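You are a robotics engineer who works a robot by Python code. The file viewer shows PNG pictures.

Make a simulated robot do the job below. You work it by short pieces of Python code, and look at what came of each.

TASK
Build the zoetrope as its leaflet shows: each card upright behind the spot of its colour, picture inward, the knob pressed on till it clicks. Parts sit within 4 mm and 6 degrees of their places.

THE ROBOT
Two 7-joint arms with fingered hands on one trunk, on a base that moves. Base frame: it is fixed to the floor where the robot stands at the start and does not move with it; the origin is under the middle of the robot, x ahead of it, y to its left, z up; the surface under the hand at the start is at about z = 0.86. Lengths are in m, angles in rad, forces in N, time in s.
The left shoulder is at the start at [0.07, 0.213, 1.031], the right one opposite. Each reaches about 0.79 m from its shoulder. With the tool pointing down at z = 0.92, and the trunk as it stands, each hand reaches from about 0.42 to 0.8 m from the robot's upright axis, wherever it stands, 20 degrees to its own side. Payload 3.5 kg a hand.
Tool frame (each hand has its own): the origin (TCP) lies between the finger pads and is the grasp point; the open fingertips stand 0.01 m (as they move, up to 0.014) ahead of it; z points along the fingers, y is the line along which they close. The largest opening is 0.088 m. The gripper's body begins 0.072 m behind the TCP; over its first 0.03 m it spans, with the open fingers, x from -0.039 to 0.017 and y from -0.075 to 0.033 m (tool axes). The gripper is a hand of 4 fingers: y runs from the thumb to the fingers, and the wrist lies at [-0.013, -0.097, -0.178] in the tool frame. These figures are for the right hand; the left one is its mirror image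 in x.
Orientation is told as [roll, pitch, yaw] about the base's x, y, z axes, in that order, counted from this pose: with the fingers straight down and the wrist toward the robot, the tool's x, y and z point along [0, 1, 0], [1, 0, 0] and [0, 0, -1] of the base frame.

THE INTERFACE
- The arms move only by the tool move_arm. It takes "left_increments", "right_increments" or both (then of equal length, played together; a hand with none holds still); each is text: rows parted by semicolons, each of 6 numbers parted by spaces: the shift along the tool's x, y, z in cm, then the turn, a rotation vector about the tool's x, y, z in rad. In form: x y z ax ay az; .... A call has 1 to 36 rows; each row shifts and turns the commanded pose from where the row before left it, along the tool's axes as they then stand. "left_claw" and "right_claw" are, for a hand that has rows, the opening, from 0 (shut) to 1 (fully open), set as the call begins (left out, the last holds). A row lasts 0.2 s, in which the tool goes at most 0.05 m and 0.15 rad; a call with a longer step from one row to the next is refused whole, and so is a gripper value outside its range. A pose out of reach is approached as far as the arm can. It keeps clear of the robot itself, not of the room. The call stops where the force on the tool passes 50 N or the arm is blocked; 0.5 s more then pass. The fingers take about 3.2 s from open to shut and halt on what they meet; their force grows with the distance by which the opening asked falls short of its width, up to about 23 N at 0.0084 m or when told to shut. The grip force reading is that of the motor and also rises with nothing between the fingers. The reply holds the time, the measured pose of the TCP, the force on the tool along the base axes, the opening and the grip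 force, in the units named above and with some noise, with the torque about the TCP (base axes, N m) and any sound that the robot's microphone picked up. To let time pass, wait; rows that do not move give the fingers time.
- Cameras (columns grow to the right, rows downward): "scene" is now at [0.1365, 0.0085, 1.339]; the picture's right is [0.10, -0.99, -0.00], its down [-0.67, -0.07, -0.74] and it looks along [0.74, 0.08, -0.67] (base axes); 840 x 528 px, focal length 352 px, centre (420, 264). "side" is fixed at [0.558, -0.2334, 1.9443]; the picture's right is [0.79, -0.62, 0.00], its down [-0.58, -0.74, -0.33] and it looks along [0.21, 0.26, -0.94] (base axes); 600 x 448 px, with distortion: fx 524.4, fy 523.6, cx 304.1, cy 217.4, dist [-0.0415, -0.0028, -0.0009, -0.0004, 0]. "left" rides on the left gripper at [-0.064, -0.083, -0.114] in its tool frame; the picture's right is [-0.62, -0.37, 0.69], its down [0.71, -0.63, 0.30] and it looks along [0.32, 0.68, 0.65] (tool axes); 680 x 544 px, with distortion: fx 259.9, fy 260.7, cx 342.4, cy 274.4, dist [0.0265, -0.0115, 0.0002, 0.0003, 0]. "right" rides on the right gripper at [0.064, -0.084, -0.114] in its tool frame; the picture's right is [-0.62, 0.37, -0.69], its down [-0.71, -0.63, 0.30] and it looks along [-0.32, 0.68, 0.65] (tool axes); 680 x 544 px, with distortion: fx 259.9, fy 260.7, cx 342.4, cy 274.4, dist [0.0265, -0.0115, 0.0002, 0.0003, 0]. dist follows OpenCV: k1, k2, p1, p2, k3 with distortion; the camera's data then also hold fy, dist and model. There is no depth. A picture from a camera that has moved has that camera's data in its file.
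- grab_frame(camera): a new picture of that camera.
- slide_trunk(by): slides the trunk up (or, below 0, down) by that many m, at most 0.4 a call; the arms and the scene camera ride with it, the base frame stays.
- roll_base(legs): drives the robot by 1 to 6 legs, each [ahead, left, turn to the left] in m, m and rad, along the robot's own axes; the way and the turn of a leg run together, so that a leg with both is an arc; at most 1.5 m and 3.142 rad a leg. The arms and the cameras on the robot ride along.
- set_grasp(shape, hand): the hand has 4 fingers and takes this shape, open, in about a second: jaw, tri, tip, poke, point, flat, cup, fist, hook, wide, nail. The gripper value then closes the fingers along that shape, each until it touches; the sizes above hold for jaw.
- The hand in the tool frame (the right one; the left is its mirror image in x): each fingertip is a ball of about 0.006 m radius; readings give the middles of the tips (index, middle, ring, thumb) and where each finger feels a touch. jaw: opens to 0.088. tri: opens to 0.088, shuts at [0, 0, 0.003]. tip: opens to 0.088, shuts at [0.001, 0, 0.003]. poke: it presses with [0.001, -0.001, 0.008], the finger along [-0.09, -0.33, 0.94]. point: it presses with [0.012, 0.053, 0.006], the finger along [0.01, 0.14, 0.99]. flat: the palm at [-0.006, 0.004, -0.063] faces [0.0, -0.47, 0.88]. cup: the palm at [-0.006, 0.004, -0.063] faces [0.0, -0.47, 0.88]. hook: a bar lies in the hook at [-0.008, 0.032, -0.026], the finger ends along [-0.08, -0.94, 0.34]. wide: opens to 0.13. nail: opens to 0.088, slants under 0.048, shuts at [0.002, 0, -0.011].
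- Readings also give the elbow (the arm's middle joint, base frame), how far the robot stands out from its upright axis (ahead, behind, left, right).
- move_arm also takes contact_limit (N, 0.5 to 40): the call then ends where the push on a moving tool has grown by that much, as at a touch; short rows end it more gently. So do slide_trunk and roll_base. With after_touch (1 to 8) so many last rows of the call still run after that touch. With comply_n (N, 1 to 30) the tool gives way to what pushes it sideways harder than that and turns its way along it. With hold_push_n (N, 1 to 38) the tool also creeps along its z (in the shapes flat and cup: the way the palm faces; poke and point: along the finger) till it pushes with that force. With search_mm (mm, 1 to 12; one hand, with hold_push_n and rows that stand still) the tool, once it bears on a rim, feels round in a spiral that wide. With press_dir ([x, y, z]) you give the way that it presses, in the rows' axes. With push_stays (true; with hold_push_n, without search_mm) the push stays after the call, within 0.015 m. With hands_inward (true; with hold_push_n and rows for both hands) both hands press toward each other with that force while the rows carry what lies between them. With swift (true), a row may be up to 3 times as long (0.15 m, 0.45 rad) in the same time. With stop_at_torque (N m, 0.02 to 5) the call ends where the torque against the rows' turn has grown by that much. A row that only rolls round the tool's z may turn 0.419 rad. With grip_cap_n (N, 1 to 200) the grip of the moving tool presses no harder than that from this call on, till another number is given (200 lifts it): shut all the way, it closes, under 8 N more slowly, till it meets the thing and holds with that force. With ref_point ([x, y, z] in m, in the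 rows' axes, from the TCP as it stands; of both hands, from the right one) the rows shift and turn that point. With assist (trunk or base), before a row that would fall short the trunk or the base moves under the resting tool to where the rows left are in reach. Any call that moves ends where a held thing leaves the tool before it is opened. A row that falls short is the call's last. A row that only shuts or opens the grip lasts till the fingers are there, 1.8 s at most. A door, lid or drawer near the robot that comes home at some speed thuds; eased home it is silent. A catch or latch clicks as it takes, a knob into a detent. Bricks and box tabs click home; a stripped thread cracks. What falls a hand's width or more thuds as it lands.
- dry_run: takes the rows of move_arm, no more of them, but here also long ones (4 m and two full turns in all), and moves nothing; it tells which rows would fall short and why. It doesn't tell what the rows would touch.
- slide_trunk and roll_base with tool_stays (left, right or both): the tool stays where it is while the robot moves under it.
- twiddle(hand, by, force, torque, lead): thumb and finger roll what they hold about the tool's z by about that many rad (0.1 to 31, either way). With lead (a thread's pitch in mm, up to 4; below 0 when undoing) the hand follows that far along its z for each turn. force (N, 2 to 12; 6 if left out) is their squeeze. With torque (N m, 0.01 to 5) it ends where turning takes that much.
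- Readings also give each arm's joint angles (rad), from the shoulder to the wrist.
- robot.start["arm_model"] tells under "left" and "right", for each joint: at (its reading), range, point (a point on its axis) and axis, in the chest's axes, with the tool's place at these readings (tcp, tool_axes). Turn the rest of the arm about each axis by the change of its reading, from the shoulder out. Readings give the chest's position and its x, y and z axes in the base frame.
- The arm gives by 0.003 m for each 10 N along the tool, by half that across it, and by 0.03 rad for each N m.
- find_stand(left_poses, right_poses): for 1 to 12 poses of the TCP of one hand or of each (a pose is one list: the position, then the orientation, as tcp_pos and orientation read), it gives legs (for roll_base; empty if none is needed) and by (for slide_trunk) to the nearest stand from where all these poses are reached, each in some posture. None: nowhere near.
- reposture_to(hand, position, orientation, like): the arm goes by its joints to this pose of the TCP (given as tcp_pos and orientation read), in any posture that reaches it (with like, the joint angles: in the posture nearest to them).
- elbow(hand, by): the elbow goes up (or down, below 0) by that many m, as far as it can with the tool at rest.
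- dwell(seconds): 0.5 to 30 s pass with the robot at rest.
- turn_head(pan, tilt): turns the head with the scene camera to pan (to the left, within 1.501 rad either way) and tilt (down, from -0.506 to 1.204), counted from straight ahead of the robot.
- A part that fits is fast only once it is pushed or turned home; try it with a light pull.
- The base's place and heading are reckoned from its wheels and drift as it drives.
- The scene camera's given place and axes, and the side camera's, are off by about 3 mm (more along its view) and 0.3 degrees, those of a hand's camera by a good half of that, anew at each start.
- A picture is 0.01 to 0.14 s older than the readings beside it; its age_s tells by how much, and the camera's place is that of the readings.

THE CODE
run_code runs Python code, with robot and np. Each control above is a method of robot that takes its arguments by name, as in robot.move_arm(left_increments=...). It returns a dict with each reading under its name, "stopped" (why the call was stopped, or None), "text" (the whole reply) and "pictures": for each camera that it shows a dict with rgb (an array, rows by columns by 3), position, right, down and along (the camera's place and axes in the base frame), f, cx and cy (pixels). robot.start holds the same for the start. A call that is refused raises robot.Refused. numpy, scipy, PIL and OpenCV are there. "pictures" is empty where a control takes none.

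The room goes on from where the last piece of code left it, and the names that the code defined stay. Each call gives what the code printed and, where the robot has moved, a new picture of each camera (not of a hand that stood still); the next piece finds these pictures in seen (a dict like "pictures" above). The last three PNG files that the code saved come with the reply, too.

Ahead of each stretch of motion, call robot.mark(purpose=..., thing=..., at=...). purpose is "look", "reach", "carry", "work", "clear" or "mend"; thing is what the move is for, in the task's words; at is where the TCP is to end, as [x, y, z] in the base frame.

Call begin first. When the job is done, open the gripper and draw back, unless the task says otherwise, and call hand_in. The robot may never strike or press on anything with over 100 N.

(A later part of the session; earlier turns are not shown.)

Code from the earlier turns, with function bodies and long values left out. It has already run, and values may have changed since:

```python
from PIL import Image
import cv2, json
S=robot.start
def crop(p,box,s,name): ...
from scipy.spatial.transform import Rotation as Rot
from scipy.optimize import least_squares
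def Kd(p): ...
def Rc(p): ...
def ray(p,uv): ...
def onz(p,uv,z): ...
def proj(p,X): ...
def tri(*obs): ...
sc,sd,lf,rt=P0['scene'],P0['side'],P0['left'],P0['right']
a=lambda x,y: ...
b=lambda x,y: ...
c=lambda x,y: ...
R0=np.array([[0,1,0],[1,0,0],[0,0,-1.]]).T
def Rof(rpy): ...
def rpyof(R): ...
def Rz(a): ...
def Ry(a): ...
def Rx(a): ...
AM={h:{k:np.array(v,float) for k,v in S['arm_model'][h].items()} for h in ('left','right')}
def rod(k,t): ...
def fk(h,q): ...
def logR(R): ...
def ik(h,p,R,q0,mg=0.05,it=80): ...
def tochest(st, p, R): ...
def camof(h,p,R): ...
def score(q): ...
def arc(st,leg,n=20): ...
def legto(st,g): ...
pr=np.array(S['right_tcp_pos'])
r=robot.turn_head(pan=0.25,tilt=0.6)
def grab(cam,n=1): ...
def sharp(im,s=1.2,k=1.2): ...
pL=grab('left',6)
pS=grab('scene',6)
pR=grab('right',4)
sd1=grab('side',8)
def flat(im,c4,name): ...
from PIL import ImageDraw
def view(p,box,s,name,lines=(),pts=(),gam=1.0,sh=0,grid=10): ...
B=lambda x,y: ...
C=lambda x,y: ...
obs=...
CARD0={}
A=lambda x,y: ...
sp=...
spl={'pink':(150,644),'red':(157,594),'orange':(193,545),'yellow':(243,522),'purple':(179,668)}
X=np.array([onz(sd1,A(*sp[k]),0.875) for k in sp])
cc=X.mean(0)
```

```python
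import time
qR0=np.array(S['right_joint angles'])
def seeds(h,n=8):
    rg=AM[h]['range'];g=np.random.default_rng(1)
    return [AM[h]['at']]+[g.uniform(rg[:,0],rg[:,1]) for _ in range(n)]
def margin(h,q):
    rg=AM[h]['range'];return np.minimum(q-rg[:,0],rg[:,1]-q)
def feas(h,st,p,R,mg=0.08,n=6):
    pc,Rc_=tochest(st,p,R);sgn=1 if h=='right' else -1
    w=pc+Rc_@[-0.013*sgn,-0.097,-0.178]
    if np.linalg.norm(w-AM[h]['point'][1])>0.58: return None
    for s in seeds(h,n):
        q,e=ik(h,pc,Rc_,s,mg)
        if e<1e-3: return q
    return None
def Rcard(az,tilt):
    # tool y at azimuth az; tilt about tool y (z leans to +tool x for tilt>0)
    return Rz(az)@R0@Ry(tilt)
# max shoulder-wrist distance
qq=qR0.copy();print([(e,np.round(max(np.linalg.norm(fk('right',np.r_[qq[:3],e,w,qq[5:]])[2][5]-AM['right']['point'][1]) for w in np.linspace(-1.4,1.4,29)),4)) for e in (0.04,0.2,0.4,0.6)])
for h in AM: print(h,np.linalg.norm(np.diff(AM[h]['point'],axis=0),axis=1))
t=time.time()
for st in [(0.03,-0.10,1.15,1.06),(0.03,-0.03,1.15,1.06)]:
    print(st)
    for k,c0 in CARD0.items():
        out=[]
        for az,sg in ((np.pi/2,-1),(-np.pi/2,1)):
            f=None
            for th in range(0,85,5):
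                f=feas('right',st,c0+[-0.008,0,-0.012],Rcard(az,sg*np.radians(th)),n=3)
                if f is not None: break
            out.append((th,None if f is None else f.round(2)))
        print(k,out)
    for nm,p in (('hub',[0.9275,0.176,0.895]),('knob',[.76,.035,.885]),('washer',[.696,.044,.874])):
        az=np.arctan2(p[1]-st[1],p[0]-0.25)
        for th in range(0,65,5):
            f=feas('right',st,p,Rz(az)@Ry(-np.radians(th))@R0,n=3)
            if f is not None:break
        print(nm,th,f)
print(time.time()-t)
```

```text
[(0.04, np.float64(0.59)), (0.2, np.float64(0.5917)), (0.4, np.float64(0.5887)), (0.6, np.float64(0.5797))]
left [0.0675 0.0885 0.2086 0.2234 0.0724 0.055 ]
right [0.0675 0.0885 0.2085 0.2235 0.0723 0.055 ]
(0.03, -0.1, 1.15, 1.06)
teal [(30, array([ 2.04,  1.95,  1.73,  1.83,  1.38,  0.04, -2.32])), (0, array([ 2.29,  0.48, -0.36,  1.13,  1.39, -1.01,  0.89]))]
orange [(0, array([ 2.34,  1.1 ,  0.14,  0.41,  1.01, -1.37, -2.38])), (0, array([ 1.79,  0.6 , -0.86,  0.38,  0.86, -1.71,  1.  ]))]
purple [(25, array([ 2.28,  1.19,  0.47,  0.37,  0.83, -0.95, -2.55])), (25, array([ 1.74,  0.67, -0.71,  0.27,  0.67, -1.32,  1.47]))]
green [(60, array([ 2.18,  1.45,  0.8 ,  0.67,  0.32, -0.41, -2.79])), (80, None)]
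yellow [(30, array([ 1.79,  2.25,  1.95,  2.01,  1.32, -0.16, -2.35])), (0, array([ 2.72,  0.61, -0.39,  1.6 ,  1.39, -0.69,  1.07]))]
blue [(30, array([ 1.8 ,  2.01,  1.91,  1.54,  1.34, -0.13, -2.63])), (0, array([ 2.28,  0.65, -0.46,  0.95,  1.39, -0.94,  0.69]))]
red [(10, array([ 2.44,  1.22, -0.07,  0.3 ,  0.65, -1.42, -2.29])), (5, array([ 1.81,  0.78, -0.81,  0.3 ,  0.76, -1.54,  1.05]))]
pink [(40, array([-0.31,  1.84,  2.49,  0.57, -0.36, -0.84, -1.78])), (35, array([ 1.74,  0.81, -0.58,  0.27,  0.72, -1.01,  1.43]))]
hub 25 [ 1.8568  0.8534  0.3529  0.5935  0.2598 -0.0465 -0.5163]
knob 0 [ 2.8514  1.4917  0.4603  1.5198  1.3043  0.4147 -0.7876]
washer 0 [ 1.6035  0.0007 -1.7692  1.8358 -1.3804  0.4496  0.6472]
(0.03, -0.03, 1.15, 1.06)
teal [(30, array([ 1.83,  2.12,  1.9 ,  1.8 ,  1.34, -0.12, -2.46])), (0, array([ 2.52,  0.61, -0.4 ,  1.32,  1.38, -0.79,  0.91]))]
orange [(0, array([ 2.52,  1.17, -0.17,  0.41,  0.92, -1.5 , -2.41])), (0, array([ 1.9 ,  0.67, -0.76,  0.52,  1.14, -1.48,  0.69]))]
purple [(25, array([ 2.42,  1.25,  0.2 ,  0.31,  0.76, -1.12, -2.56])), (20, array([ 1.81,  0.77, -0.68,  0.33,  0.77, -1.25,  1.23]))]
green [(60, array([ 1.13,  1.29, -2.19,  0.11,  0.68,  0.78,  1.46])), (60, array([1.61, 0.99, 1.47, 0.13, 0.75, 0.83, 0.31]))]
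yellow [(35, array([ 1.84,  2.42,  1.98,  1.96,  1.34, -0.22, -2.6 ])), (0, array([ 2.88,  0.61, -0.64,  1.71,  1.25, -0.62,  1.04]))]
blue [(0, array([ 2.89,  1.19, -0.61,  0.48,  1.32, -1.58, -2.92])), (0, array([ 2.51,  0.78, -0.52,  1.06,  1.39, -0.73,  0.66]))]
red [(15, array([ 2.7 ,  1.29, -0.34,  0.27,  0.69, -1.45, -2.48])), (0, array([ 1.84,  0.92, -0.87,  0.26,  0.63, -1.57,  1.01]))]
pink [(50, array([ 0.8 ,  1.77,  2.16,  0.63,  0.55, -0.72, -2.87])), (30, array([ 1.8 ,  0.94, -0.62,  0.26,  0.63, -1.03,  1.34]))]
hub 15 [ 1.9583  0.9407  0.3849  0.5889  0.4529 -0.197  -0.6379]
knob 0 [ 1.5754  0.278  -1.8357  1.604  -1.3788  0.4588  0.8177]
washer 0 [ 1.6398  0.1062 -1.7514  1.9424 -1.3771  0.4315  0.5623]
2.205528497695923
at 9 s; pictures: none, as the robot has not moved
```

```python
SP=np.array([0.4523,0.1803,0.955])
def feas(h,st,p,R,mg=0.08,n=6):
    pc,Rc_=tochest(st,p,R)
    for s in seeds(h,n):
        q,e=ik(h,pc,Rc_,s,mg,50)
        if e<1e-3: return q
    return None
t=time.time()
azs=np.arange(-180,180,30);print(azs)
for st in [(0.03,-0.03,1.15,1.06),(0.03,-0.03,1.15,1.2),(0.03,-0.12,1.2,1.1)]:
    print(st)
    for h in ('right',):
      for opt in 'ab':
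        for th in (0,30,60):
            s=''
            for az in np.radians(azs):
                p=np.r_[SP[:2]+0.073*np.array([np.cos(az),np.sin(az)]),1.01]
                R=Rcard(az,np.radians(th)) if opt=='b' else Rcard(az+np.pi,-np.radians(th))
                s+=' #' if feas(h,st,p,R,n=4) is not None else ' .'
            print(h,opt,th,s)
    for h in ('right','left'):
      for th in (0,20,40):
        print(h,'spindle',th,''.join(' #' if feas(h,st,SP,Rz(az)@Ry(-np.radians(th))@R0,n=4) is not None else ' .' for az in np.radians(azs)))
print(time.time()-t)
```

```text
[-180 -150 -120  -90  -60  -30    0   30   60   90  120  150]
(0.03, -0.03, 1.15, 1.06)
right a 0  . . . . . . # # # # # #
right a 30  # . . . . # . # # . # .
right a 60  . # . . . # # # . . . .
right b 0  # . # # # . . . # # # #
right b 30  # # # # . . . . # # # #
right b 60  . # . # . . . # # # # #
right spindle 0  # # # # # # # . . # # #
right spindle 20  # # # # # # . . . . # #
right spindle 40  # . . . . . . . . . # #
left spindle 0  . . . . . . . . . . . .
left spindle 20  . . . . . # # . . . . .
left spindle 40  . . . . # # # # . . . .
(0.03, -0.03, 1.15, 1.2)
right a 0  . . . . # # # # # # # #
right a 30  # . . . . # # # # # # #
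right a 60  . . . . . . # # # . . #
right b 0  # # # # # # # # # # # #
right b 30  # # . # . . . # # # # #
right b 60  # # . . . . . # # # # #
right spindle 0  # # # # # # # . . # # #
right spindle 20  # # # # # # # . . # # #
right spindle 40  # . . # . . . . . # # #
left spindle 0  . . . . . . . . . . . .
left spindle 20  . . . . . # # . . . . .
left spindle 40  . . . . . # # . . . . .
(0.03, -0.12, 1.2, 1.1)
right a 0  # . . . # # # # # # . #
right a 30  # # . . # # # # . . # #
right a 60  . . . . . # . # . . . .
right b 0  # # # # # # # # # # # #
right b 30  # # # # # # # # # # # #
right b 60  . . . # # . . # # # # #
right spindle 0  # # # # # # # # # # # #
right spindle 20  # # . # . # # . . # # #
right spindle 40  # . . . . . . . . # # #
left spindle 0  . . . . . . . . . . . .
left spindle 20  . . . . . # # . . . . .
left spindle 40  . . . . . # # # . . . .
10.88520073890686
at 9 s; pictures: none, as the robot has not moved
```

```python
def cost(h,q):
    m=margin(h,q).copy();m[3]=min(AM[h]['range'][3,1]-q[3],q[3]+0.25)
    return np.sum(np.exp(-m/0.15))
def ikopt(h,st,p,R,q,steps=12):
    pc,Rc_=tochest(st,p,R);q,e=ik(h,pc,Rc_,q,0.02)
    if e>1e-3: return q,e
    for k in range(steps):
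        P,Rr,pts,axs=fk(h,q);J=np.vstack([np.cross(axs,P-pts).T,axs.T]);n=np.linalg.svd(J)[2][-1]
        best=None
        for s in (0.08,-0.08):
            if cost(h,q+s*n)<cost(h,q)-1e-4:
                q2,e2=ik(h,pc,Rc_,q+s*n,0.02,10)
                if e2<1e-3: best=q2
        if best is None:break
        q=best
    return q,e
def follow(h,st,q,p,R,n=12):
    P,Rr,_,_=fk(h,q);Q=Rz(st[2]);p0=Q@P+[st[0],st[1],st[3]];Ra=Q@Rr;w=logR(R@Ra.T);em=0
    for s in np.linspace(0,1,n+1)[1:]:
        q,e=ikopt(h,st,p0+(np.array(p)-p0)*s,Rot.from_rotvec(w*s).as_matrix()@Ra,q,4 if s<1 else 15);em=max(em,e)
    return q,e,em
def show(nm,h,st,q,e,em):
    el=Rz(st[2])@fk(h,q)[2][3]+[st[0],st[1],st[3]]
    print('  %-16s'%nm,q.round(2),'elb',el.round(2),'e %.1f/%.1f'%(e*1e3,em*1e3),'m %.2f'%margin(h,q).min())
D=np.radians
for st in [(0.03,-0.04,1.15,1.08),(0.03,-0.12,1.15,1.08)]:
    print(st)
    qy,e,em=follow('right',st,np.array([2.72,0.61,-0.39,1.6,1.3,-0.69,1.07]),CARD0['yellow']+[0,0,-0.012],Rcard(-np.pi/2,0));show('yellow',
 'right',st,qy,e,em)
    for th in (0,30,60):
        for az in (-135,-90,-45,0,45,90):
            p=np.r_[SP[:2]+0.073*np.array([np.cos(D(az)),np.sin(D(az))]),1.0]
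            show('slot %d th %d'%(az,th),'right',st,*follow('right',st,qy,p,Rcard(D(az-0.1),D(th))))
    for az in (-60,-30,0,30):
        show('spin %d'%az,'right',st,*follow('right',st,qy,SP-[0,0,.03],Rcard(D(az),0)))
        show('washer %d'%az,'right',st,*follow('right',st,qy,[.696,.044,.875],Rcard(D(az),0)))
```

```text
(0.03, -0.04, 1.15, 1.08)
  yellow           [ 2.15  0.18 -1.41  1.78 -0.44 -0.8   1.81] elb [0.43 0.12 1.23] e 0.1/0.1 m 0.59
  slot -135 th 0   [ 2.77  0.52  0.38  1.98  1.19 -1.38  2.75] elb [ 0.43 -0.01  1.31] e 0.0/0.0 m 0.20
  slot -90 th 0    [ 2.81  0.09  0.07  2.05  1.06 -1.21  1.86] elb [0.32 0.04 1.35] e 0.0/0.0 m 0.16
  slot -45 th 0    [ 2.87  0.12  0.11  2.14  1.07 -0.74  1.27] elb [0.32 0.02 1.36] e 0.0/0.0 m 0.10
  slot 0 th 0      [ 2.94 -0.18 -0.26  2.24  0.32 -0.35  0.8 ] elb [0.24 0.03 1.36] e 0.0/0.0 m 0.03
  slot 45 th 0     [ 2.88 -0.26 -0.57  2.24 -0.37 -0.11  0.15] elb [0.24 0.05 1.35] e 0.0/0.0 m 0.09
  slot 90 th 0     [ 2.78 -0.16 -0.73  2.16 -0.92 -0.22 -0.52] elb [0.28 0.06 1.35] e 0.1/0.1 m 0.18
  slot -135 th 30  [ 2.61  0.01  0.26  1.9   1.22 -1.47  2.79] elb [0.32 0.1  1.32] e 0.0/0.0 m 0.21
  slot -90 th 30   [ 2.8   0.01  0.35  2.26  1.17 -0.95  2.41] elb [0.3  0.05 1.35] e 0.0/0.0 m 0.17
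  slot -45 th 30   [ 2.95 -0.38 -0.16  2.49  0.4  -0.26  1.93] elb [0.19 0.05 1.35] e 15.5/15.5 m 0.02
  slot 0 th 30     [ 2.81 -0.38 -0.85  2.49 -0.51  0.19  0.89] elb [0.22 0.07 1.34] e 3.0/3.0 m 0.02
  slot 45 th 30    [ 2.67 -0.04 -0.99  2.22 -1.07 -0.01  0.12] elb [0.32 0.06 1.34] e 0.0/0.0 m 0.29
  slot 90 th 30    [ 2.68  0.28 -0.65  1.88 -1.08 -0.53 -0.26] elb [0.4  0.03 1.32] e 0.1/0.1 m 0.28
  slot -135 th 60  [ 2.36 -0.38  0.1   1.84  1.45 -1.51  2.69] elb [0.24 0.17 1.25] e 17.0/17.0 m 0.02
  slot -90 th 60   [ 2.61 -0.22  0.49  2.36  1.28 -0.82  2.93] elb [0.25 0.12 1.31] e 0.0/0.0 m 0.07
  slot -45 th 60   [ 2.59  0.08  0.48  2.49  1.45 -0.07  2.58] elb [0.33 0.09 1.32] e 62.3/62.3 m 0.02
  slot 0 th 60     [ 2.44  0.06 -1.23  2.49 -1.45  0.57  0.39] elb [0.37 0.09 1.3 ] e 39.9/41.3 m 0.02
  slot 45 th 60    [ 2.72  0.48 -0.91  2.15 -1.22 -0.05  0.04] elb [ 0.44 -0.02  1.3 ] e 0.1/0.1 m 0.25
  slot 90 th 60    [ 2.6   0.87 -0.25  1.67 -0.9  -0.87 -0.03] elb [ 0.51 -0.05  1.23] e 0.2/0.2 m 0.36
  spin -60         [ 2.57  0.04  0.26  2.01  0.98 -0.87  1.75] elb [0.33 0.1  1.31] e 0.0/0.0 m 0.40
  washer -60       [ 2.32  0.27 -0.6   1.7   0.46 -0.58  1.33] elb [0.43 0.1  1.25] e 0.0/0.0 m 0.65
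  spin -30         [ 2.65  0.12  0.37  2.23  1.04 -0.51  1.46] elb [0.34 0.07 1.33] e 0.0/0.0 m 0.29
  washer -30       [ 2.36  0.18 -0.77  1.92  0.14 -0.17  1.  ] elb [0.41 0.1  1.27] e 0.0/0.0 m 0.58
  spin 0           [ 2.72  0.28  0.44  2.43  1.07 -0.14  1.12] elb [0.37 0.03 1.33] e 0.0/0.0 m 0.08
  washer 0         [ 2.3   0.17 -1.04  2.02 -0.36  0.16  0.51] elb [0.41 0.11 1.26] e 0.0/0.0 m 0.50
  spin 30          [2.56 0.85 0.81 2.49 1.45 0.12 0.5 ] elb [ 0.5  -0.03  1.25] e 13.7/15.7 m 0.02
  washer 30        [ 2.31  0.34 -1.21  1.94 -0.83  0.21 -0.13] elb [0.45 0.07 1.25] e 0.0/0.0 m 0.57
(0.03, -0.12, 1.15, 1.08)
  yellow           [ 2.33  0.15 -1.01  1.71  0.07 -0.98  1.73] elb [0.4  0.03 1.27] e 0.0/0.0 m 0.56
  slot -135 th 0   [ 2.57  0.28  0.36  1.66  1.11 -1.52  2.7 ] elb [ 0.39 -0.01  1.31] e 0.0/0.0 m 0.30
  slot -90 th 0    [ 2.61 -0.1   0.01  1.74  1.   -1.4   1.81] elb [0.3  0.03 1.32] e 0.0/0.0 m 0.30
  slot -45 th 0    [ 2.67 -0.04  0.1   1.83  1.02 -0.88  1.24] elb [0.3  0.01 1.33] e 0.0/0.0 m 0.30
  slot 0 th 0      [ 2.73  0.21  0.27  1.92  1.01 -0.36  0.66] elb [ 0.36 -0.04  1.33] e 0.0/0.0 m 0.24
  slot 45 th 0     [ 2.71  0.57  0.48  1.94  0.91 -0.08 -0.11] elb [ 0.44 -0.09  1.3 ] e 0.0/0.0 m 0.25
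  slot 90 th 0     [ 2.73 -0.04 -0.41  1.91 -0.64 -0.26 -0.37] elb [ 0.31 -0.02  1.34] e 0.1/0.1 m 0.23
  slot -135 th 30  [ 2.43 -0.32 -0.05  1.55  0.94 -1.76  2.74] elb [0.25 0.08 1.28] e 0.1/0.1 m 0.08
  slot -90 th 30   [ 2.63 -0.18  0.27  1.91  1.19 -1.07  2.24] elb [0.26 0.03 1.32] e 0.0/0.0 m 0.22
  slot -45 th 30   [ 2.79  0.09  0.35  2.23  1.12 -0.36  1.85] elb [ 0.32 -0.04  1.35] e 0.0/0.0 m 0.18
  slot 0 th 30     [ 2.88 -0.17 -0.34  2.3   0.03  0.11  1.13] elb [ 0.26 -0.04  1.36] e 0.0/0.0 m 0.08
  slot 45 th 30    [ 2.65 -0.05 -0.71  2.02 -0.84  0.02  0.36] elb [ 0.32 -0.    1.33] e 0.0/0.0 m 0.32
  slot 90 th 30    [ 2.57  0.35 -0.34  1.64 -0.87 -0.56 -0.13] elb [ 0.42 -0.04  1.3 ] e 0.1/0.1 m 0.39
  slot -135 th 60  [ 2.31 -0.38  0.11  1.65  1.45 -1.51  2.71] elb [0.24 0.1  1.24] e 66.5/66.5 m 0.02
  slot -90 th 60   [ 2.48 -0.38  0.35  1.97  1.36 -0.9   2.64] elb [0.22 0.07 1.28] e 0.2/0.2 m 0.02
  slot -45 th 60   [2.56 0.02 0.52 2.49 1.45 0.03 2.65] elb [0.32 0.02 1.31] e 1.2/1.2 m 0.02
  slot 0 th 60     [ 2.69 -0.08 -0.63  2.49 -0.55  0.84  1.01] elb [ 0.31 -0.01  1.34] e 0.3/3.8 m 0.02
  slot 45 th 60    [ 2.63  0.46 -0.6   2.   -1.01  0.07  0.22] elb [ 0.44 -0.07  1.29] e 0.1/0.1 m 0.33
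  slot 90 th 60    [ 2.23  1.04  0.57  1.5  -0.15 -0.96 -0.31] elb [ 0.54 -0.12  1.16] e 0.0/0.2 m 0.73
  spin -60         [ 2.38 -0.12  0.21  1.62  1.05 -1.04  1.59] elb [0.3  0.07 1.27] e 0.0/0.0 m 0.28
  washer -60       [ 2.21  0.24 -0.42  1.46  0.63 -0.76  1.31] elb [0.43 0.04 1.23] e 0.0/0.0 m 0.64
  spin -30         [ 2.5  -0.04  0.34  1.88  1.02 -0.65  1.35] elb [0.31 0.04 1.3 ] e 0.0/0.0 m 0.36
  washer -30       [ 2.37  0.27 -0.42  1.73  0.52 -0.31  0.96] elb [0.42 0.01 1.26] e 0.0/0.0 m 0.59
  spin 0           [ 2.58  0.13  0.45  2.11  1.03 -0.25  1.02] elb [0.35 0.01 1.32] e 0.0/0.0 m 0.38
  washer 0         [ 2.4   0.2  -0.69  1.9   0.02  0.01  0.59] elb [0.41 0.01 1.28] e 0.0/0.0 m 0.57
  spin 30          [2.62 0.45 0.53 2.27 1.04 0.1  0.52] elb [ 0.42 -0.05  1.3 ] e 0.0/0.0 m 0.24
  washer 30        [ 2.3   0.22 -1.    1.88 -0.61  0.16  0.07] elb [0.42 0.02 1.26] e 0.0/0.0 m 0.63
at 9 s; pictures: none, as the robot has not moved
```

```python
for st in [(0.03,-0.06,1.2,1.14),(0.03,-0.06,1.2,1.2)]:
    print(st)
    qy,e,em=follow('right',st,np.array([2.72,0.61,-0.39,1.6,1.3,-0.69,1.07]),CARD0['yellow']+[0,0,-0.012],Rcard(-np.pi/2,0));show('yellow','right',st,qy,e,em)
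    for th,azl in ((0,(-135,-90,-45,0,45,89)),(30,(-90,-45,0,45,89)),(60,(-90,45,89))):
        for az in azl:
            p=np.r_[SP[:2]+0.073*np.array([np.cos(D(az)),np.sin(D(az))]),1.01]
            show('slot %d th %d'%(az,th),'right',st,*follow('right',st,qy,p,Rcard(D(az-0.1),D(th))))
    for az in (-60,-30,0):
        show('spin %d'%az,'right',st,*follow('right',st,qy,SP+[0,0,.03],Rcard(D(az),0)))
        show('spin p20 %d'%az,'right',st,*follow('right',st,qy,SP+[0,0,.03],Rz(D(az))@Ry(-D(20))@R0))
    for k,ths in (('red',(5,15)),('pink',(30,35,40)),('purple',(25,30)),('green',(60,70))):
        for th in ths: show('%s %d'%(k,th),'right',st,*follow('right',st,qy,CARD0[k]+[-0.008,0,-0.012],Rcard(-np.pi/2,D(th))))
    for th in (15,20,25): show('hub %d'%th,'right',st,*follow('right',st,qy,[0.9275,0.176,0.893],Rz(D(15))@Ry(-D(th))@R0))
```

```text
(0.03, -0.06, 1.2, 1.14)
  yellow           [ 2.14  0.29 -1.23  1.8  -0.26 -0.71  1.83] elb [0.44 0.11 1.28] e 0.1/0.2 m 0.69
  slot -135 th 0   [ 2.61  0.69  0.49  1.99  1.22 -1.19  2.85] elb [ 0.47 -0.01  1.33] e 0.0/0.0 m 0.15
  slot -90 th 0    [ 2.7   0.19  0.08  2.08  0.97 -1.09  2.06] elb [0.36 0.04 1.39] e 0.0/0.0 m 0.26
  slot -45 th 0    [ 2.74  0.15  0.07  2.17  0.98 -0.63  1.43] elb [0.34 0.04 1.4 ] e 0.0/0.0 m 0.23
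  slot 0 th 0      [ 2.8   0.41  0.19  2.23  1.05 -0.13  0.78] elb [ 0.4  -0.01  1.39] e 0.0/0.0 m 0.17
  slot 45 th 0     [ 2.79 -0.11 -0.47  2.27 -0.2   0.05  0.14] elb [0.28 0.05 1.41] e 0.0/0.0 m 0.18
  slot 89 th 0     [ 2.67 -0.09 -0.7   2.19 -0.85 -0.06 -0.58] elb [0.3  0.07 1.39] e 0.1/0.1 m 0.30
  slot -90 th 30   [ 2.64  0.05  0.32  2.26  1.08 -0.84  2.58] elb [0.32 0.08 1.39] e 0.0/0.0 m 0.25
  slot -45 th 30   [ 2.66  0.46  0.49  2.49  1.45 -0.17  2.05] elb [0.42 0.02 1.37] e 8.5/8.5 m 0.02
  slot 0 th 30     [ 2.52 -0.38 -0.95  2.49 -0.63  0.39  0.96] elb [0.24 0.12 1.36] e 6.5/6.5 m 0.02
  slot 45 th 30    [ 2.58  0.07 -0.93  2.23 -1.02  0.14  0.04] elb [0.36 0.07 1.38] e 0.0/0.0 m 0.28
  slot 89 th 30    [ 2.59  0.35 -0.64  1.9  -1.   -0.42 -0.36] elb [0.42 0.03 1.36] e 0.1/0.1 m 0.38
  slot -90 th 60   [ 2.34 -0.08  0.52  2.25  1.45 -0.74  2.98] elb [0.3  0.15 1.33] e 8.8/8.8 m 0.02
  slot 45 th 60    [ 2.65  0.65 -0.84  2.13 -1.14  0.02 -0.08] elb [ 0.48 -0.03  1.33] e 0.1/0.1 m 0.32
  slot 89 th 60    [ 2.5   0.96 -0.21  1.66 -0.8  -0.82 -0.17] elb [ 0.52 -0.05  1.26] e 0.2/0.2 m 0.46
  spin -60         [ 2.55  0.06  0.22  1.97  1.   -0.88  1.73] elb [0.33 0.1  1.37] e 0.0/0.0 m 0.42
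  spin p20 -60     [ 2.32 -0.26  0.1   1.77  1.18 -1.08  1.53] elb [0.26 0.17 1.31] e 0.1/0.1 m 0.14
  spin -30         [ 2.64  0.1   0.31  2.19  1.01 -0.53  1.46] elb [0.33 0.07 1.39] e 0.0/0.0 m 0.32
  spin p20 -30     [ 2.47 -0.17  0.35  2.12  1.19 -0.6   1.54] elb [0.27 0.14 1.35] e 0.0/0.0 m 0.23
  spin 0           [ 2.72  0.27  0.39  2.4   1.05 -0.16  1.12] elb [0.37 0.03 1.39] e 0.0/0.0 m 0.11
  spin p20 0       [ 2.57 -0.11  0.45  2.47  1.16 -0.1   1.5 ] elb [0.28 0.11 1.37] e 0.0/0.0 m 0.04
  red 5            [ 1.99  0.79 -1.01  0.83 -0.04 -1.12  1.76] elb [0.53 0.01 1.2 ] e 0.1/0.3 m 0.80
  red 15           [ 2.01  0.66 -1.11  1.1  -0.12 -0.84  1.94] elb [0.51 0.04 1.22] e 0.0/0.3 m 0.95
  pink 30          [ 1.77  0.89 -0.84  0.57  0.14 -0.88  1.92] elb [ 0.54 -0.01  1.16] e 0.1/0.1 m 0.53
  pink 35          [ 1.83  0.84 -0.83  0.72  0.24 -0.72  1.92] elb [0.54 0.01 1.17] e 0.2/0.2 m 0.69
  pink 40          [ 1.85  0.8  -0.83  0.84  0.28 -0.58  1.98] elb [0.53 0.02 1.18] e 0.1/0.1 m 0.81
  purple 25        [ 1.87  0.66 -0.83  0.82  0.22 -0.92  1.91] elb [0.52 0.05 1.19] e 0.1/0.1 m 0.78
  purple 30        [ 1.91  0.62 -0.8   0.93  0.31 -0.78  1.92] elb [0.51 0.06 1.2 ] e 0.1/0.1 m 0.89
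  green 60         [ 1.36  0.79 -0.79  0.31  0.3  -0.75  2.44] elb [0.53 0.02 1.08] e 0.3/0.3 m 0.28
  green 70         [ 1.25  0.77 -0.72  0.28  0.47 -0.66  2.49] elb [0.52 0.01 1.06] e 0.2/0.2 m 0.24
  hub 15           [ 1.62  0.81 -0.22  0.42 -0.02 -0.29  0.22] elb [0.53 0.03 1.12] e 0.2/0.2 m 0.39
  hub 20           [ 1.69  0.73 -0.48  0.62 -0.08 -0.07  0.43] elb [0.52 0.05 1.14] e 0.1/0.2 m 0.59
  hub 25           [ 1.69  0.66 -0.59  0.73 -0.07  0.09  0.55] elb [0.51 0.06 1.14] e 0.0/0.2 m 0.70
(0.03, -0.06, 1.2, 1.2)
  yellow           [ 2.1   0.4  -1.03  1.77 -0.08 -0.62  1.84] elb [0.47 0.09 1.32] e 0.3/0.3 m 0.74
  slot -135 th 0   [ 2.39  0.81  0.61  2.01  1.23 -1.    2.91] elb [0.5  0.01 1.34] e 0.0/0.0 m 0.09
  slot -90 th 0    [ 2.55  0.27  0.11  2.1   0.88 -0.93  2.2 ] elb [0.39 0.07 1.42] e 0.0/0.0 m 0.41
  slot -45 th 0    [ 2.57  0.2   0.09  2.19  0.93 -0.48  1.56] elb [0.37 0.07 1.43] e 0.0/0.0 m 0.33
  slot 0 th 0      [2.63 0.31 0.09 2.26 0.87 0.02 0.91] elb [0.39 0.05 1.43] e 0.0/0.0 m 0.25
  slot 45 th 0     [ 2.66  0.07 -0.33  2.28 -0.02  0.26  0.12] elb [0.34 0.06 1.45] e 0.0/0.0 m 0.23
  slot 89 th 0     [ 2.58  0.07 -0.55  2.21 -0.68  0.09 -0.7 ] elb [0.35 0.08 1.44] e 0.1/0.1 m 0.30
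  slot -90 th 30   [ 2.44  0.1   0.34  2.25  1.06 -0.69  2.73] elb [0.35 0.11 1.41] e 0.0/0.0 m 0.26
  slot -45 th 30   [2.4  0.45 0.49 2.49 1.45 0.02 2.24] elb [0.43 0.07 1.38] e 6.1/6.1 m 0.02
  slot 0 th 30     [ 2.77  0.54 -0.16  2.49  0.59  0.65  0.99] elb [ 0.44 -0.02  1.42] e 4.1/4.1 m 0.02
  slot 45 th 30    [ 2.49  0.25 -0.79  2.23 -0.91  0.28 -0.1 ] elb [0.41 0.07 1.41] e 0.0/0.1 m 0.29
  slot 89 th 30    [ 2.48  0.47 -0.53  1.9  -0.87 -0.34 -0.51] elb [0.45 0.04 1.39] e 0.1/0.1 m 0.49
  slot -90 th 60   [ 2.13 -0.08  0.46  2.11  1.45 -0.66  2.98] elb [0.31 0.18 1.33] e 26.2/26.2 m 0.02
  slot 45 th 60    [ 2.56  0.88 -0.69  2.07 -1.01  0.04 -0.24] elb [ 0.52 -0.05  1.33] e 0.1/0.1 m 0.41
  slot 89 th 60    [ 2.3   1.12  0.05  1.64 -0.51 -0.84 -0.42] elb [ 0.54 -0.06  1.27] e 0.3/0.3 m 0.66
  spin -60         [ 2.39  0.1   0.24  1.97  0.94 -0.75  1.86] elb [0.35 0.12 1.4 ] e 0.0/0.0 m 0.50
  spin p20 -60     [ 2.16 -0.2   0.15  1.73  1.17 -0.98  1.67] elb [0.29 0.19 1.34] e 0.1/0.1 m 0.21
  spin -30         [ 2.45  0.12  0.32  2.19  0.99 -0.38  1.58] elb [0.35 0.11 1.41] e 0.0/0.0 m 0.32
  spin p20 -30     [ 2.27 -0.17  0.34  2.08  1.17 -0.5   1.67] elb [0.28 0.17 1.37] e 0.0/0.0 m 0.23
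  spin 0           [2.52 0.2  0.32 2.4  0.96 0.02 1.25] elb [0.37 0.09 1.42] e 0.0/0.0 m 0.12
  spin p20 0       [ 2.31 -0.14  0.42  2.42  1.21  0.02  1.67] elb [0.29 0.16 1.38] e 0.0/0.0 m 0.10
  red 5            [ 1.82  0.84 -0.84  0.77  0.02 -1.07  1.78] elb [0.54 0.01 1.23] e 0.1/0.1 m 0.74
  red 15           [ 1.9   0.72 -0.92  1.05  0.02 -0.78  1.91] elb [0.52 0.04 1.25] e 0.0/0.3 m 1.01
  pink 30          [ 1.48  0.96 -0.65  0.38  0.09 -0.91  2.04] elb [ 0.54 -0.02  1.16] e 0.2/0.2 m 0.34
  pink 35          [ 1.58  0.89 -0.67  0.59  0.22 -0.72  2.01] elb [ 0.54 -0.    1.18] e 0.1/0.1 m 0.56
  pink 40          [ 1.63  0.86 -0.64  0.71  0.32 -0.57  2.01] elb [0.54 0.01 1.19] e 0.2/0.2 m 0.67
  purple 25        [ 1.7   0.72 -0.67  0.72  0.28 -0.88  1.93] elb [0.52 0.05 1.21] e 0.2/0.2 m 0.68
  purple 30        [ 1.74  0.67 -0.67  0.84  0.33 -0.75  1.98] elb [0.52 0.06 1.21] e 0.1/0.1 m 0.80
  green 60         [ 1.24  0.75 -0.99  0.36  0.03 -0.71  2.85] elb [0.52 0.02 1.12] e 16.4/16.4 m 0.15
  green 70         [ 1.14  0.71 -1.01  0.36  0.15 -0.68  2.98] elb [0.52 0.02 1.1 ] e 15.5/15.5 m 0.02
  hub 15           [ 1.22  0.81  0.03  0.08 -0.01 -0.35  0.27] elb [0.52 0.02 1.1 ] e 9.9/9.9 m 0.04
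  hub 20           [ 1.28  0.79 -0.14  0.2  -0.02 -0.19  0.4 ] elb [0.52 0.02 1.11] e 1.1/1.1 m 0.16
  hub 25           [ 1.41  0.72 -0.38  0.47 -0.01  0.05  0.55] elb [0.52 0.05 1.14] e 0.3/0.3 m 0.43
at 9 s; pictures: none, as the robot has not moved
```

```python
def moved(p,d):  # camera given in odometry frame -> start frame; d=(dx,dy,dth) about the origin
    q=dict(p);Q=Rz(d[2]);q['position']=Q@p['position']+[d[0],d[1],0]
    for k in ('right','down','along'):q[k]=Q@p[k]
    return q
def localize(obs):
    f=lambda d:np.concatenate([proj(moved(p,d),X)[0]-uv for p,X,uv in obs])
    s=least_squares(f,[0,0,0]);return s.x,s.fun.round(1)
d,res_=localize([(pS,SP,(554.8,231.5)),(pS,[0.3095,0.5197,0.86],(561.5,392.5)),(pS,[0.3084,-0.1816,0.86],(637.3,224)),(pS,[0.4696,0.3075,0.864],(519.5,287)),(pS,[0.8861,0.3491,1.126],(358,140)),(pS,[1.1853,0.5231,0.86],(248,234))])
print(d,res_)
st=np.array(r['robot x, y, heading']);true=np.r_[Rz(d[2])[:2,:2]@st[:2]+d[:2],st[2]+d[2]];print(st,true)
wp=[true,(-0.02,0.6,-0.3),(-0.02,0.14,0.75),(0.03,-0.06,1.2)]
for a_,b_ in zip(wp[:-1],wp[1:]):
    lg=legto(np.array(a_),b_);pa=arc(a_,lg)
    print(np.round(lg,3),'clear',np.hypot(np.maximum(0,0.315-pa[:,0]),np.maximum(0,pa[:,1]-0.52)).min().round(3),[(Rz(t)@pr+[x,y,0])[:2].round(2) for x,y,t in pa[4::5]])
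```

```text
[0.039  0.0111 0.0366] [ 0.4 -0.6 -0.4 -0.5  0.4  0.4  0.1  0.3  0.7  0.5 -1.1  0.2]
[ 0.2165  1.0372 -1.232 ] [ 0.2174  1.0555 -1.1954]
[ 0.14  -0.512  0.895] clear 0.344 [array([0.24, 0.43]), array([0.29, 0.36]), array([0.34, 0.3 ]), array([0.41, 0.26])]
[-0.107 -0.47   1.05 ] clear 0.335 [array([0.44, 0.27]), array([0.46, 0.29]), array([0.48, 0.31]), array([0.49, 0.34])]
[-0.139 -0.155  0.45 ] clear 0.285 [array([0.47, 0.35]), array([0.45, 0.35]), array([0.42, 0.35]), array([0.4 , 0.34])]
at 9 s; pictures: none, as the robot has not moved
```

```python
robot.mark(purpose='reach',thing='washer',at=[0.49,0.34,1.177])
r=robot.slide_trunk(by=0.11);print(r['stopped'],r['right_tcp_pos'],r['chest position'])
assert r['right_tcp_pos'][2]>1.165
r=robot.roll_base(legs=[legto(np.array(wp[0]),wp[1]),legto(np.array(wp[1]),wp[2])]);print(r['stopped'],r['robot x, y, heading'])
r=robot.turn_head(pan=-0.9,tilt=0.75)
print(r['text'])
```

```text
None [0.1978, 0.4879, 1.1761] [0.2171, 1.0359, 1.1411]
None [-0.0514, 0.1441, 0.753]
time_s: 19.1
left_tcp_pos: [0.1458, 0.6735, 1.2958]
left_orientation: [0.0, 0.002, 0.755]
left_force: [0.1, -0.4, 0.2]
left_torque: [0.01, -0.01, 0.01]
left_finger_gap: 0.0876
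left_grasp_force: 0.1
left_shape: jaw
left_fingertips: [[-0.0043, 0.0494, 0.0024], [0.0095, 0.0495, 0.0035], [0.023, 0.0504, 0.0003], [-0.0005, -0.0505, 0.0015]]
left_joint angles: [2.965, 0.339, 0.492, 1.34, 0.967, -0.845, -0.696]
left_elbow: [-0.1492, 0.4564, 1.4135]
right_tcp_pos: [0.4601, 0.3463, 1.1762]
right_orientation: [-0.001, 0.001, 0.753]
right_force: [-0.2, 0.9, 0.5]
right_torque: [0.0, 0.01, -0.03]
right_finger_gap: 0.0876
right_grasp_force: 0.1
right_shape: jaw
right_fingertips: [[0.0049, 0.0489, 0.0028], [-0.0088, 0.0499, 0.0029], [-0.0233, 0.05, 0.0001], [0.0, -0.0499, 0.0014]]
right_joint angles: [2.916, 0.403, 0.534, 1.794, 0.752, -0.478, -0.318]
right_elbow: [0.2791, 0.0214, 1.4072]
trunk travel left (down, up): [-0.704, 0.136]
robot x, y, heading: [-0.0514, 0.1441, 0.753]
stands out: [0.576, 0.265, 0.37, 0.387]
chest position: [-0.048, 0.1435, 1.1415]
chest axes: [[0.7285, 0.6851, -0.0025], [-0.6851, 0.7285, 0.0], [0.0018, 0.0017, 1.0]]
head pan, tilt: [-0.901, 0.75]
at 19 s; pictures: scene, right, left, side
```

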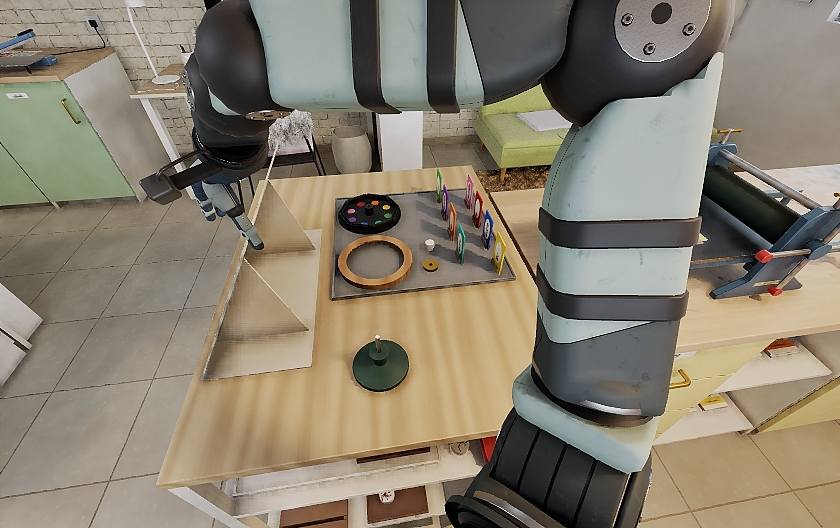

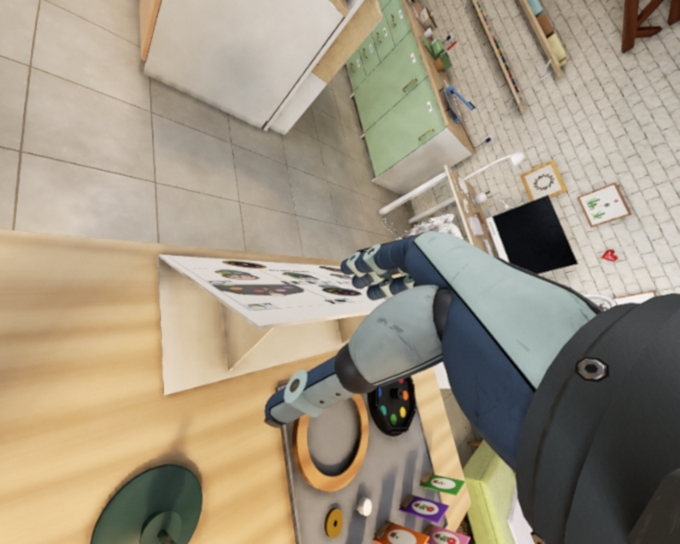

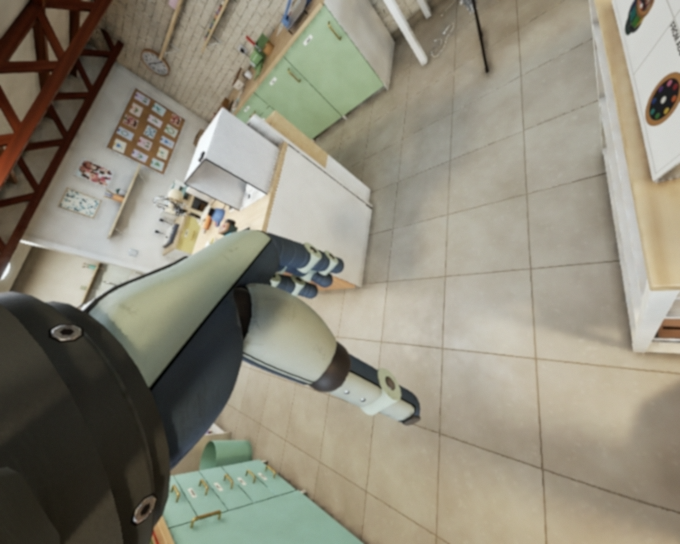

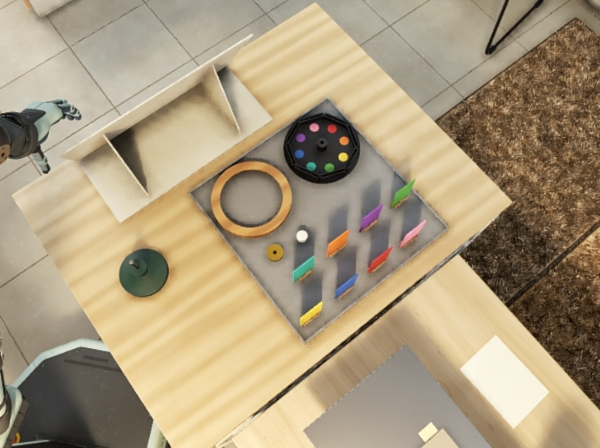

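```python
p=seen['scene']
d,res_=localize([(p,SP,(377.5,337)),(p,[0.6959,0.0436,0.8754],(430.5,264.5)),(p,[0.4696,0.3075,0.864],(312,367.5)),(p,[0.6291,0.2717,0.8711],(331.5,297.5)),(p,[0.7606,0.0347,0.8901],(429.3,242)),(p,[1.1809,-0.1869,0.8622],(471,166)),(p,[0.3095,0.5197,0.86],(159,476))])
st=np.array(r['robot x, y, heading']);true=np.r_[Rz(d[2])[:2,:2]@st[:2]+d[:2],st[2]+d[2]];print(d,res_,st,true)
lg=legto(true,(0.028,-0.06,1.2));pa=arc(true,lg);print(lg,pa[:,0].max())
if np.abs(res_).max()<3 and pa[:,0].max()<0.032:
    robot.mark(purpose='reach',thing='washer',at=[0.40,0.34,1.177])
    r=robot.roll_base(legs=[lg]);print(r['stopped']);print(r['text'])
```

```text
[ 0.0213 -0.0045 -0.0014] [-0.6 -2.5  0.6 -1.1 -0.3 -3.3  1.8 -1.6  1.1 -0.8  1.8 -0.6 -2.2  4.1] [-0.0514  0.1441  0.753 ] [-0.0299  0.1397  0.7516]
[-0.13402631651421335, -0.1612506508839251, 0.4483738339059994] 0.028001213200792848
at 19 s; pictures: none, as the robot has not moved
```

```python
ob=[(p,SP,(377.5,337)),(p,[0.6959,0.0436,0.8754],(430.5,264.5)),(p,[0.4696,0.3075,0.864],(312,367.5)),(p,[0.6291,0.2717,0.8711],(331.5,297.5)),(p,[0.7606,0.0347,0.8901],(429.3,242)),(p,[1.1809,-0.1869,0.8622],(471,166))]
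d,res_=localize(ob);true=np.r_[Rz(d[2])[:2,:2]@st[:2]+d[:2],st[2]+d[2]];print(d,res_,true)
view(moved(p,d),(140,150,540,500),3.2,'a.png',pts=[o[1] for o in ob]+[[0.3095,0.5197,0.86]],grid=20)
```

```text
[ 0.0243  0.0007 -0.0125] [-0.2 -0.1 -0.1  0.  -0.4 -0.3  1.   0.5  0.1  0.2 -0.3 -0.4] [-0.0253  0.1454  0.7405]
at 19 s; pictures: a.png
```

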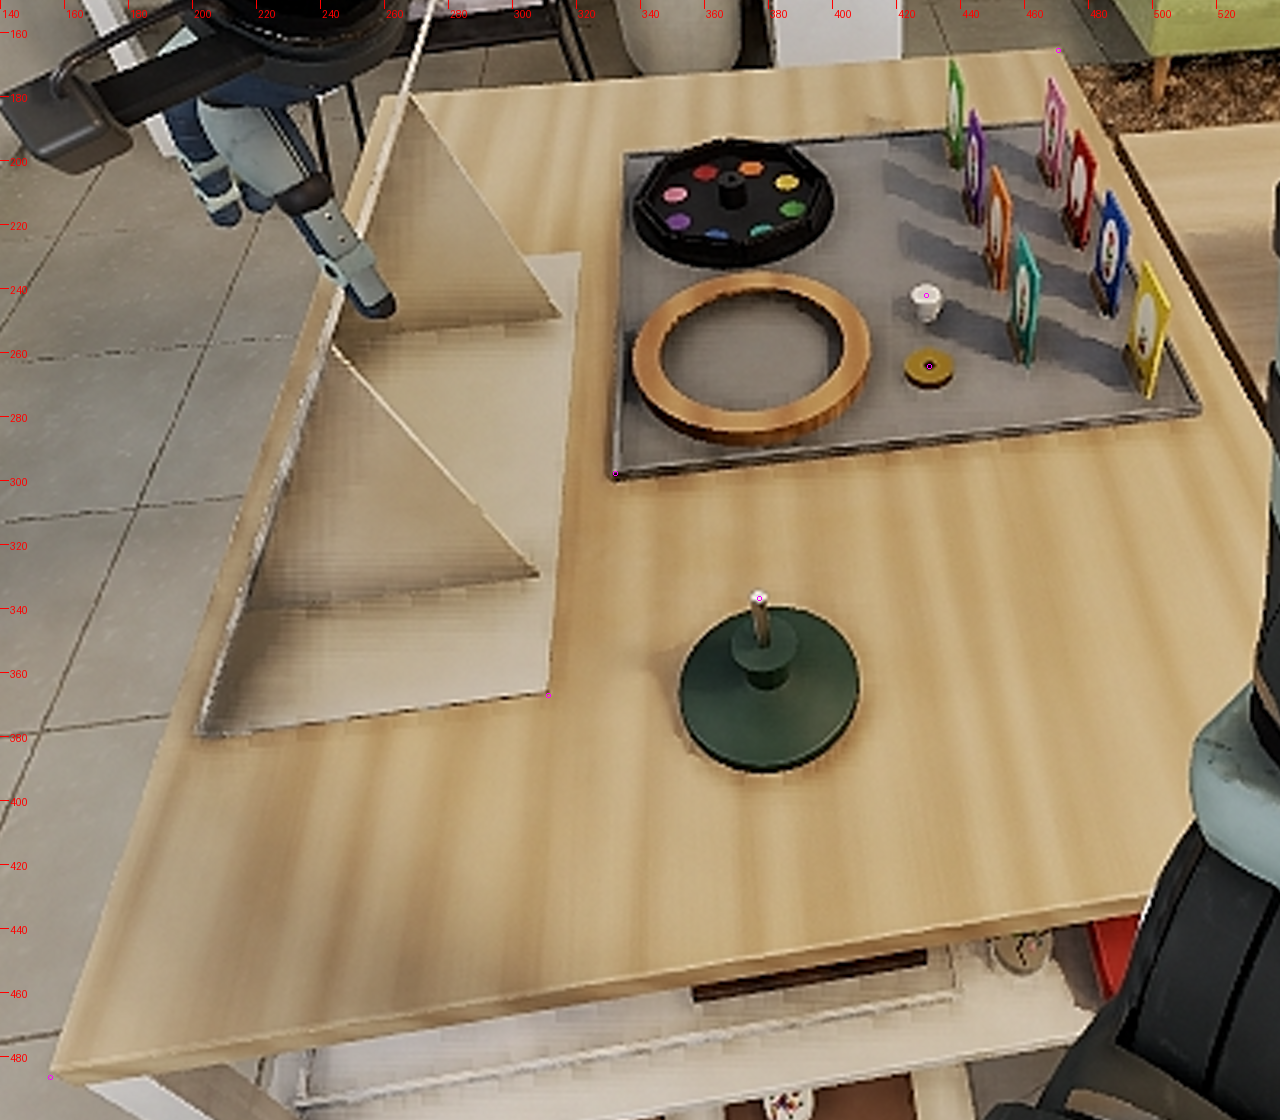

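```python
scM=moved(grab('scene',3),d);rtM=moved(grab('right',3),d)
print([np.linalg.norm(onz(sd1,u,0.22)[:2]-true[:2]).round(3) for u in [(80,338),(42,352),(15,385),(104,343)]])
lg=legto(true,(0.026,-0.06,1.2))
robot.mark(purpose='reach',thing='washer',at=[0.38,0.34,1.177])
r=robot.roll_base(legs=[lg]);print(r['stopped']);print(r['text'])
```

```text
[np.float64(0.257), np.float64(0.26), np.float64(0.25), np.float64(0.244)]
None
time_s: 21.4
left_tcp_pos: [-0.0617, 0.504, 1.2962]
left_orientation: [0.001, 0.002, 1.222]
left_force: [-0.1, 0.2, 0.0]
left_torque: [0.01, 0.01, -0.01]
left_finger_gap: 0.0876
left_grasp_force: 0.1
left_shape: jaw
left_fingertips: [[-0.0043, 0.0494, 0.0024], [0.0095, 0.0495, 0.0035], [0.023, 0.0504, 0.0003], [-0.0005, -0.0505, 0.0015]]
left_joint angles: [2.964, 0.339, 0.492, 1.339, 0.965, -0.845, -0.696]
left_elbow: [-0.2289, 0.1813, 1.4125]
right_tcp_pos: [0.3672, 0.3538, 1.1761]
right_orientation: [-0.002, 0.002, 1.223]
right_force: [-0.3, -0.1, -0.3]
right_torque: [0.08, 0.03, 0.02]
right_finger_gap: 0.0876
right_grasp_force: 0.1
right_shape: jaw
right_fingertips: [[0.0049, 0.0489, 0.0028], [-0.0088, 0.0499, 0.0029], [-0.0233, 0.05, 0.0001], [0.0, -0.0499, 0.0014]]
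right_joint angles: [2.915, 0.401, 0.534, 1.792, 0.752, -0.478, -0.319]
right_elbow: [0.3506, -0.0224, 1.4062]
trunk travel left (down, up): [-0.704, 0.136]
robot x, y, heading: [0.0029, -0.0592, 1.221]
stands out: [0.576, 0.265, 0.37, 0.387]
chest position: [0.0035, -0.0572, 1.1417]
chest axes: [[0.3426, 0.9395, -0.0021], [-0.9395, 0.3426, 0.0002], [0.0009, 0.0019, 1.0]]
head pan, tilt: [-0.901, 0.75]
at 21 s; pictures: scene, right, left, side
```

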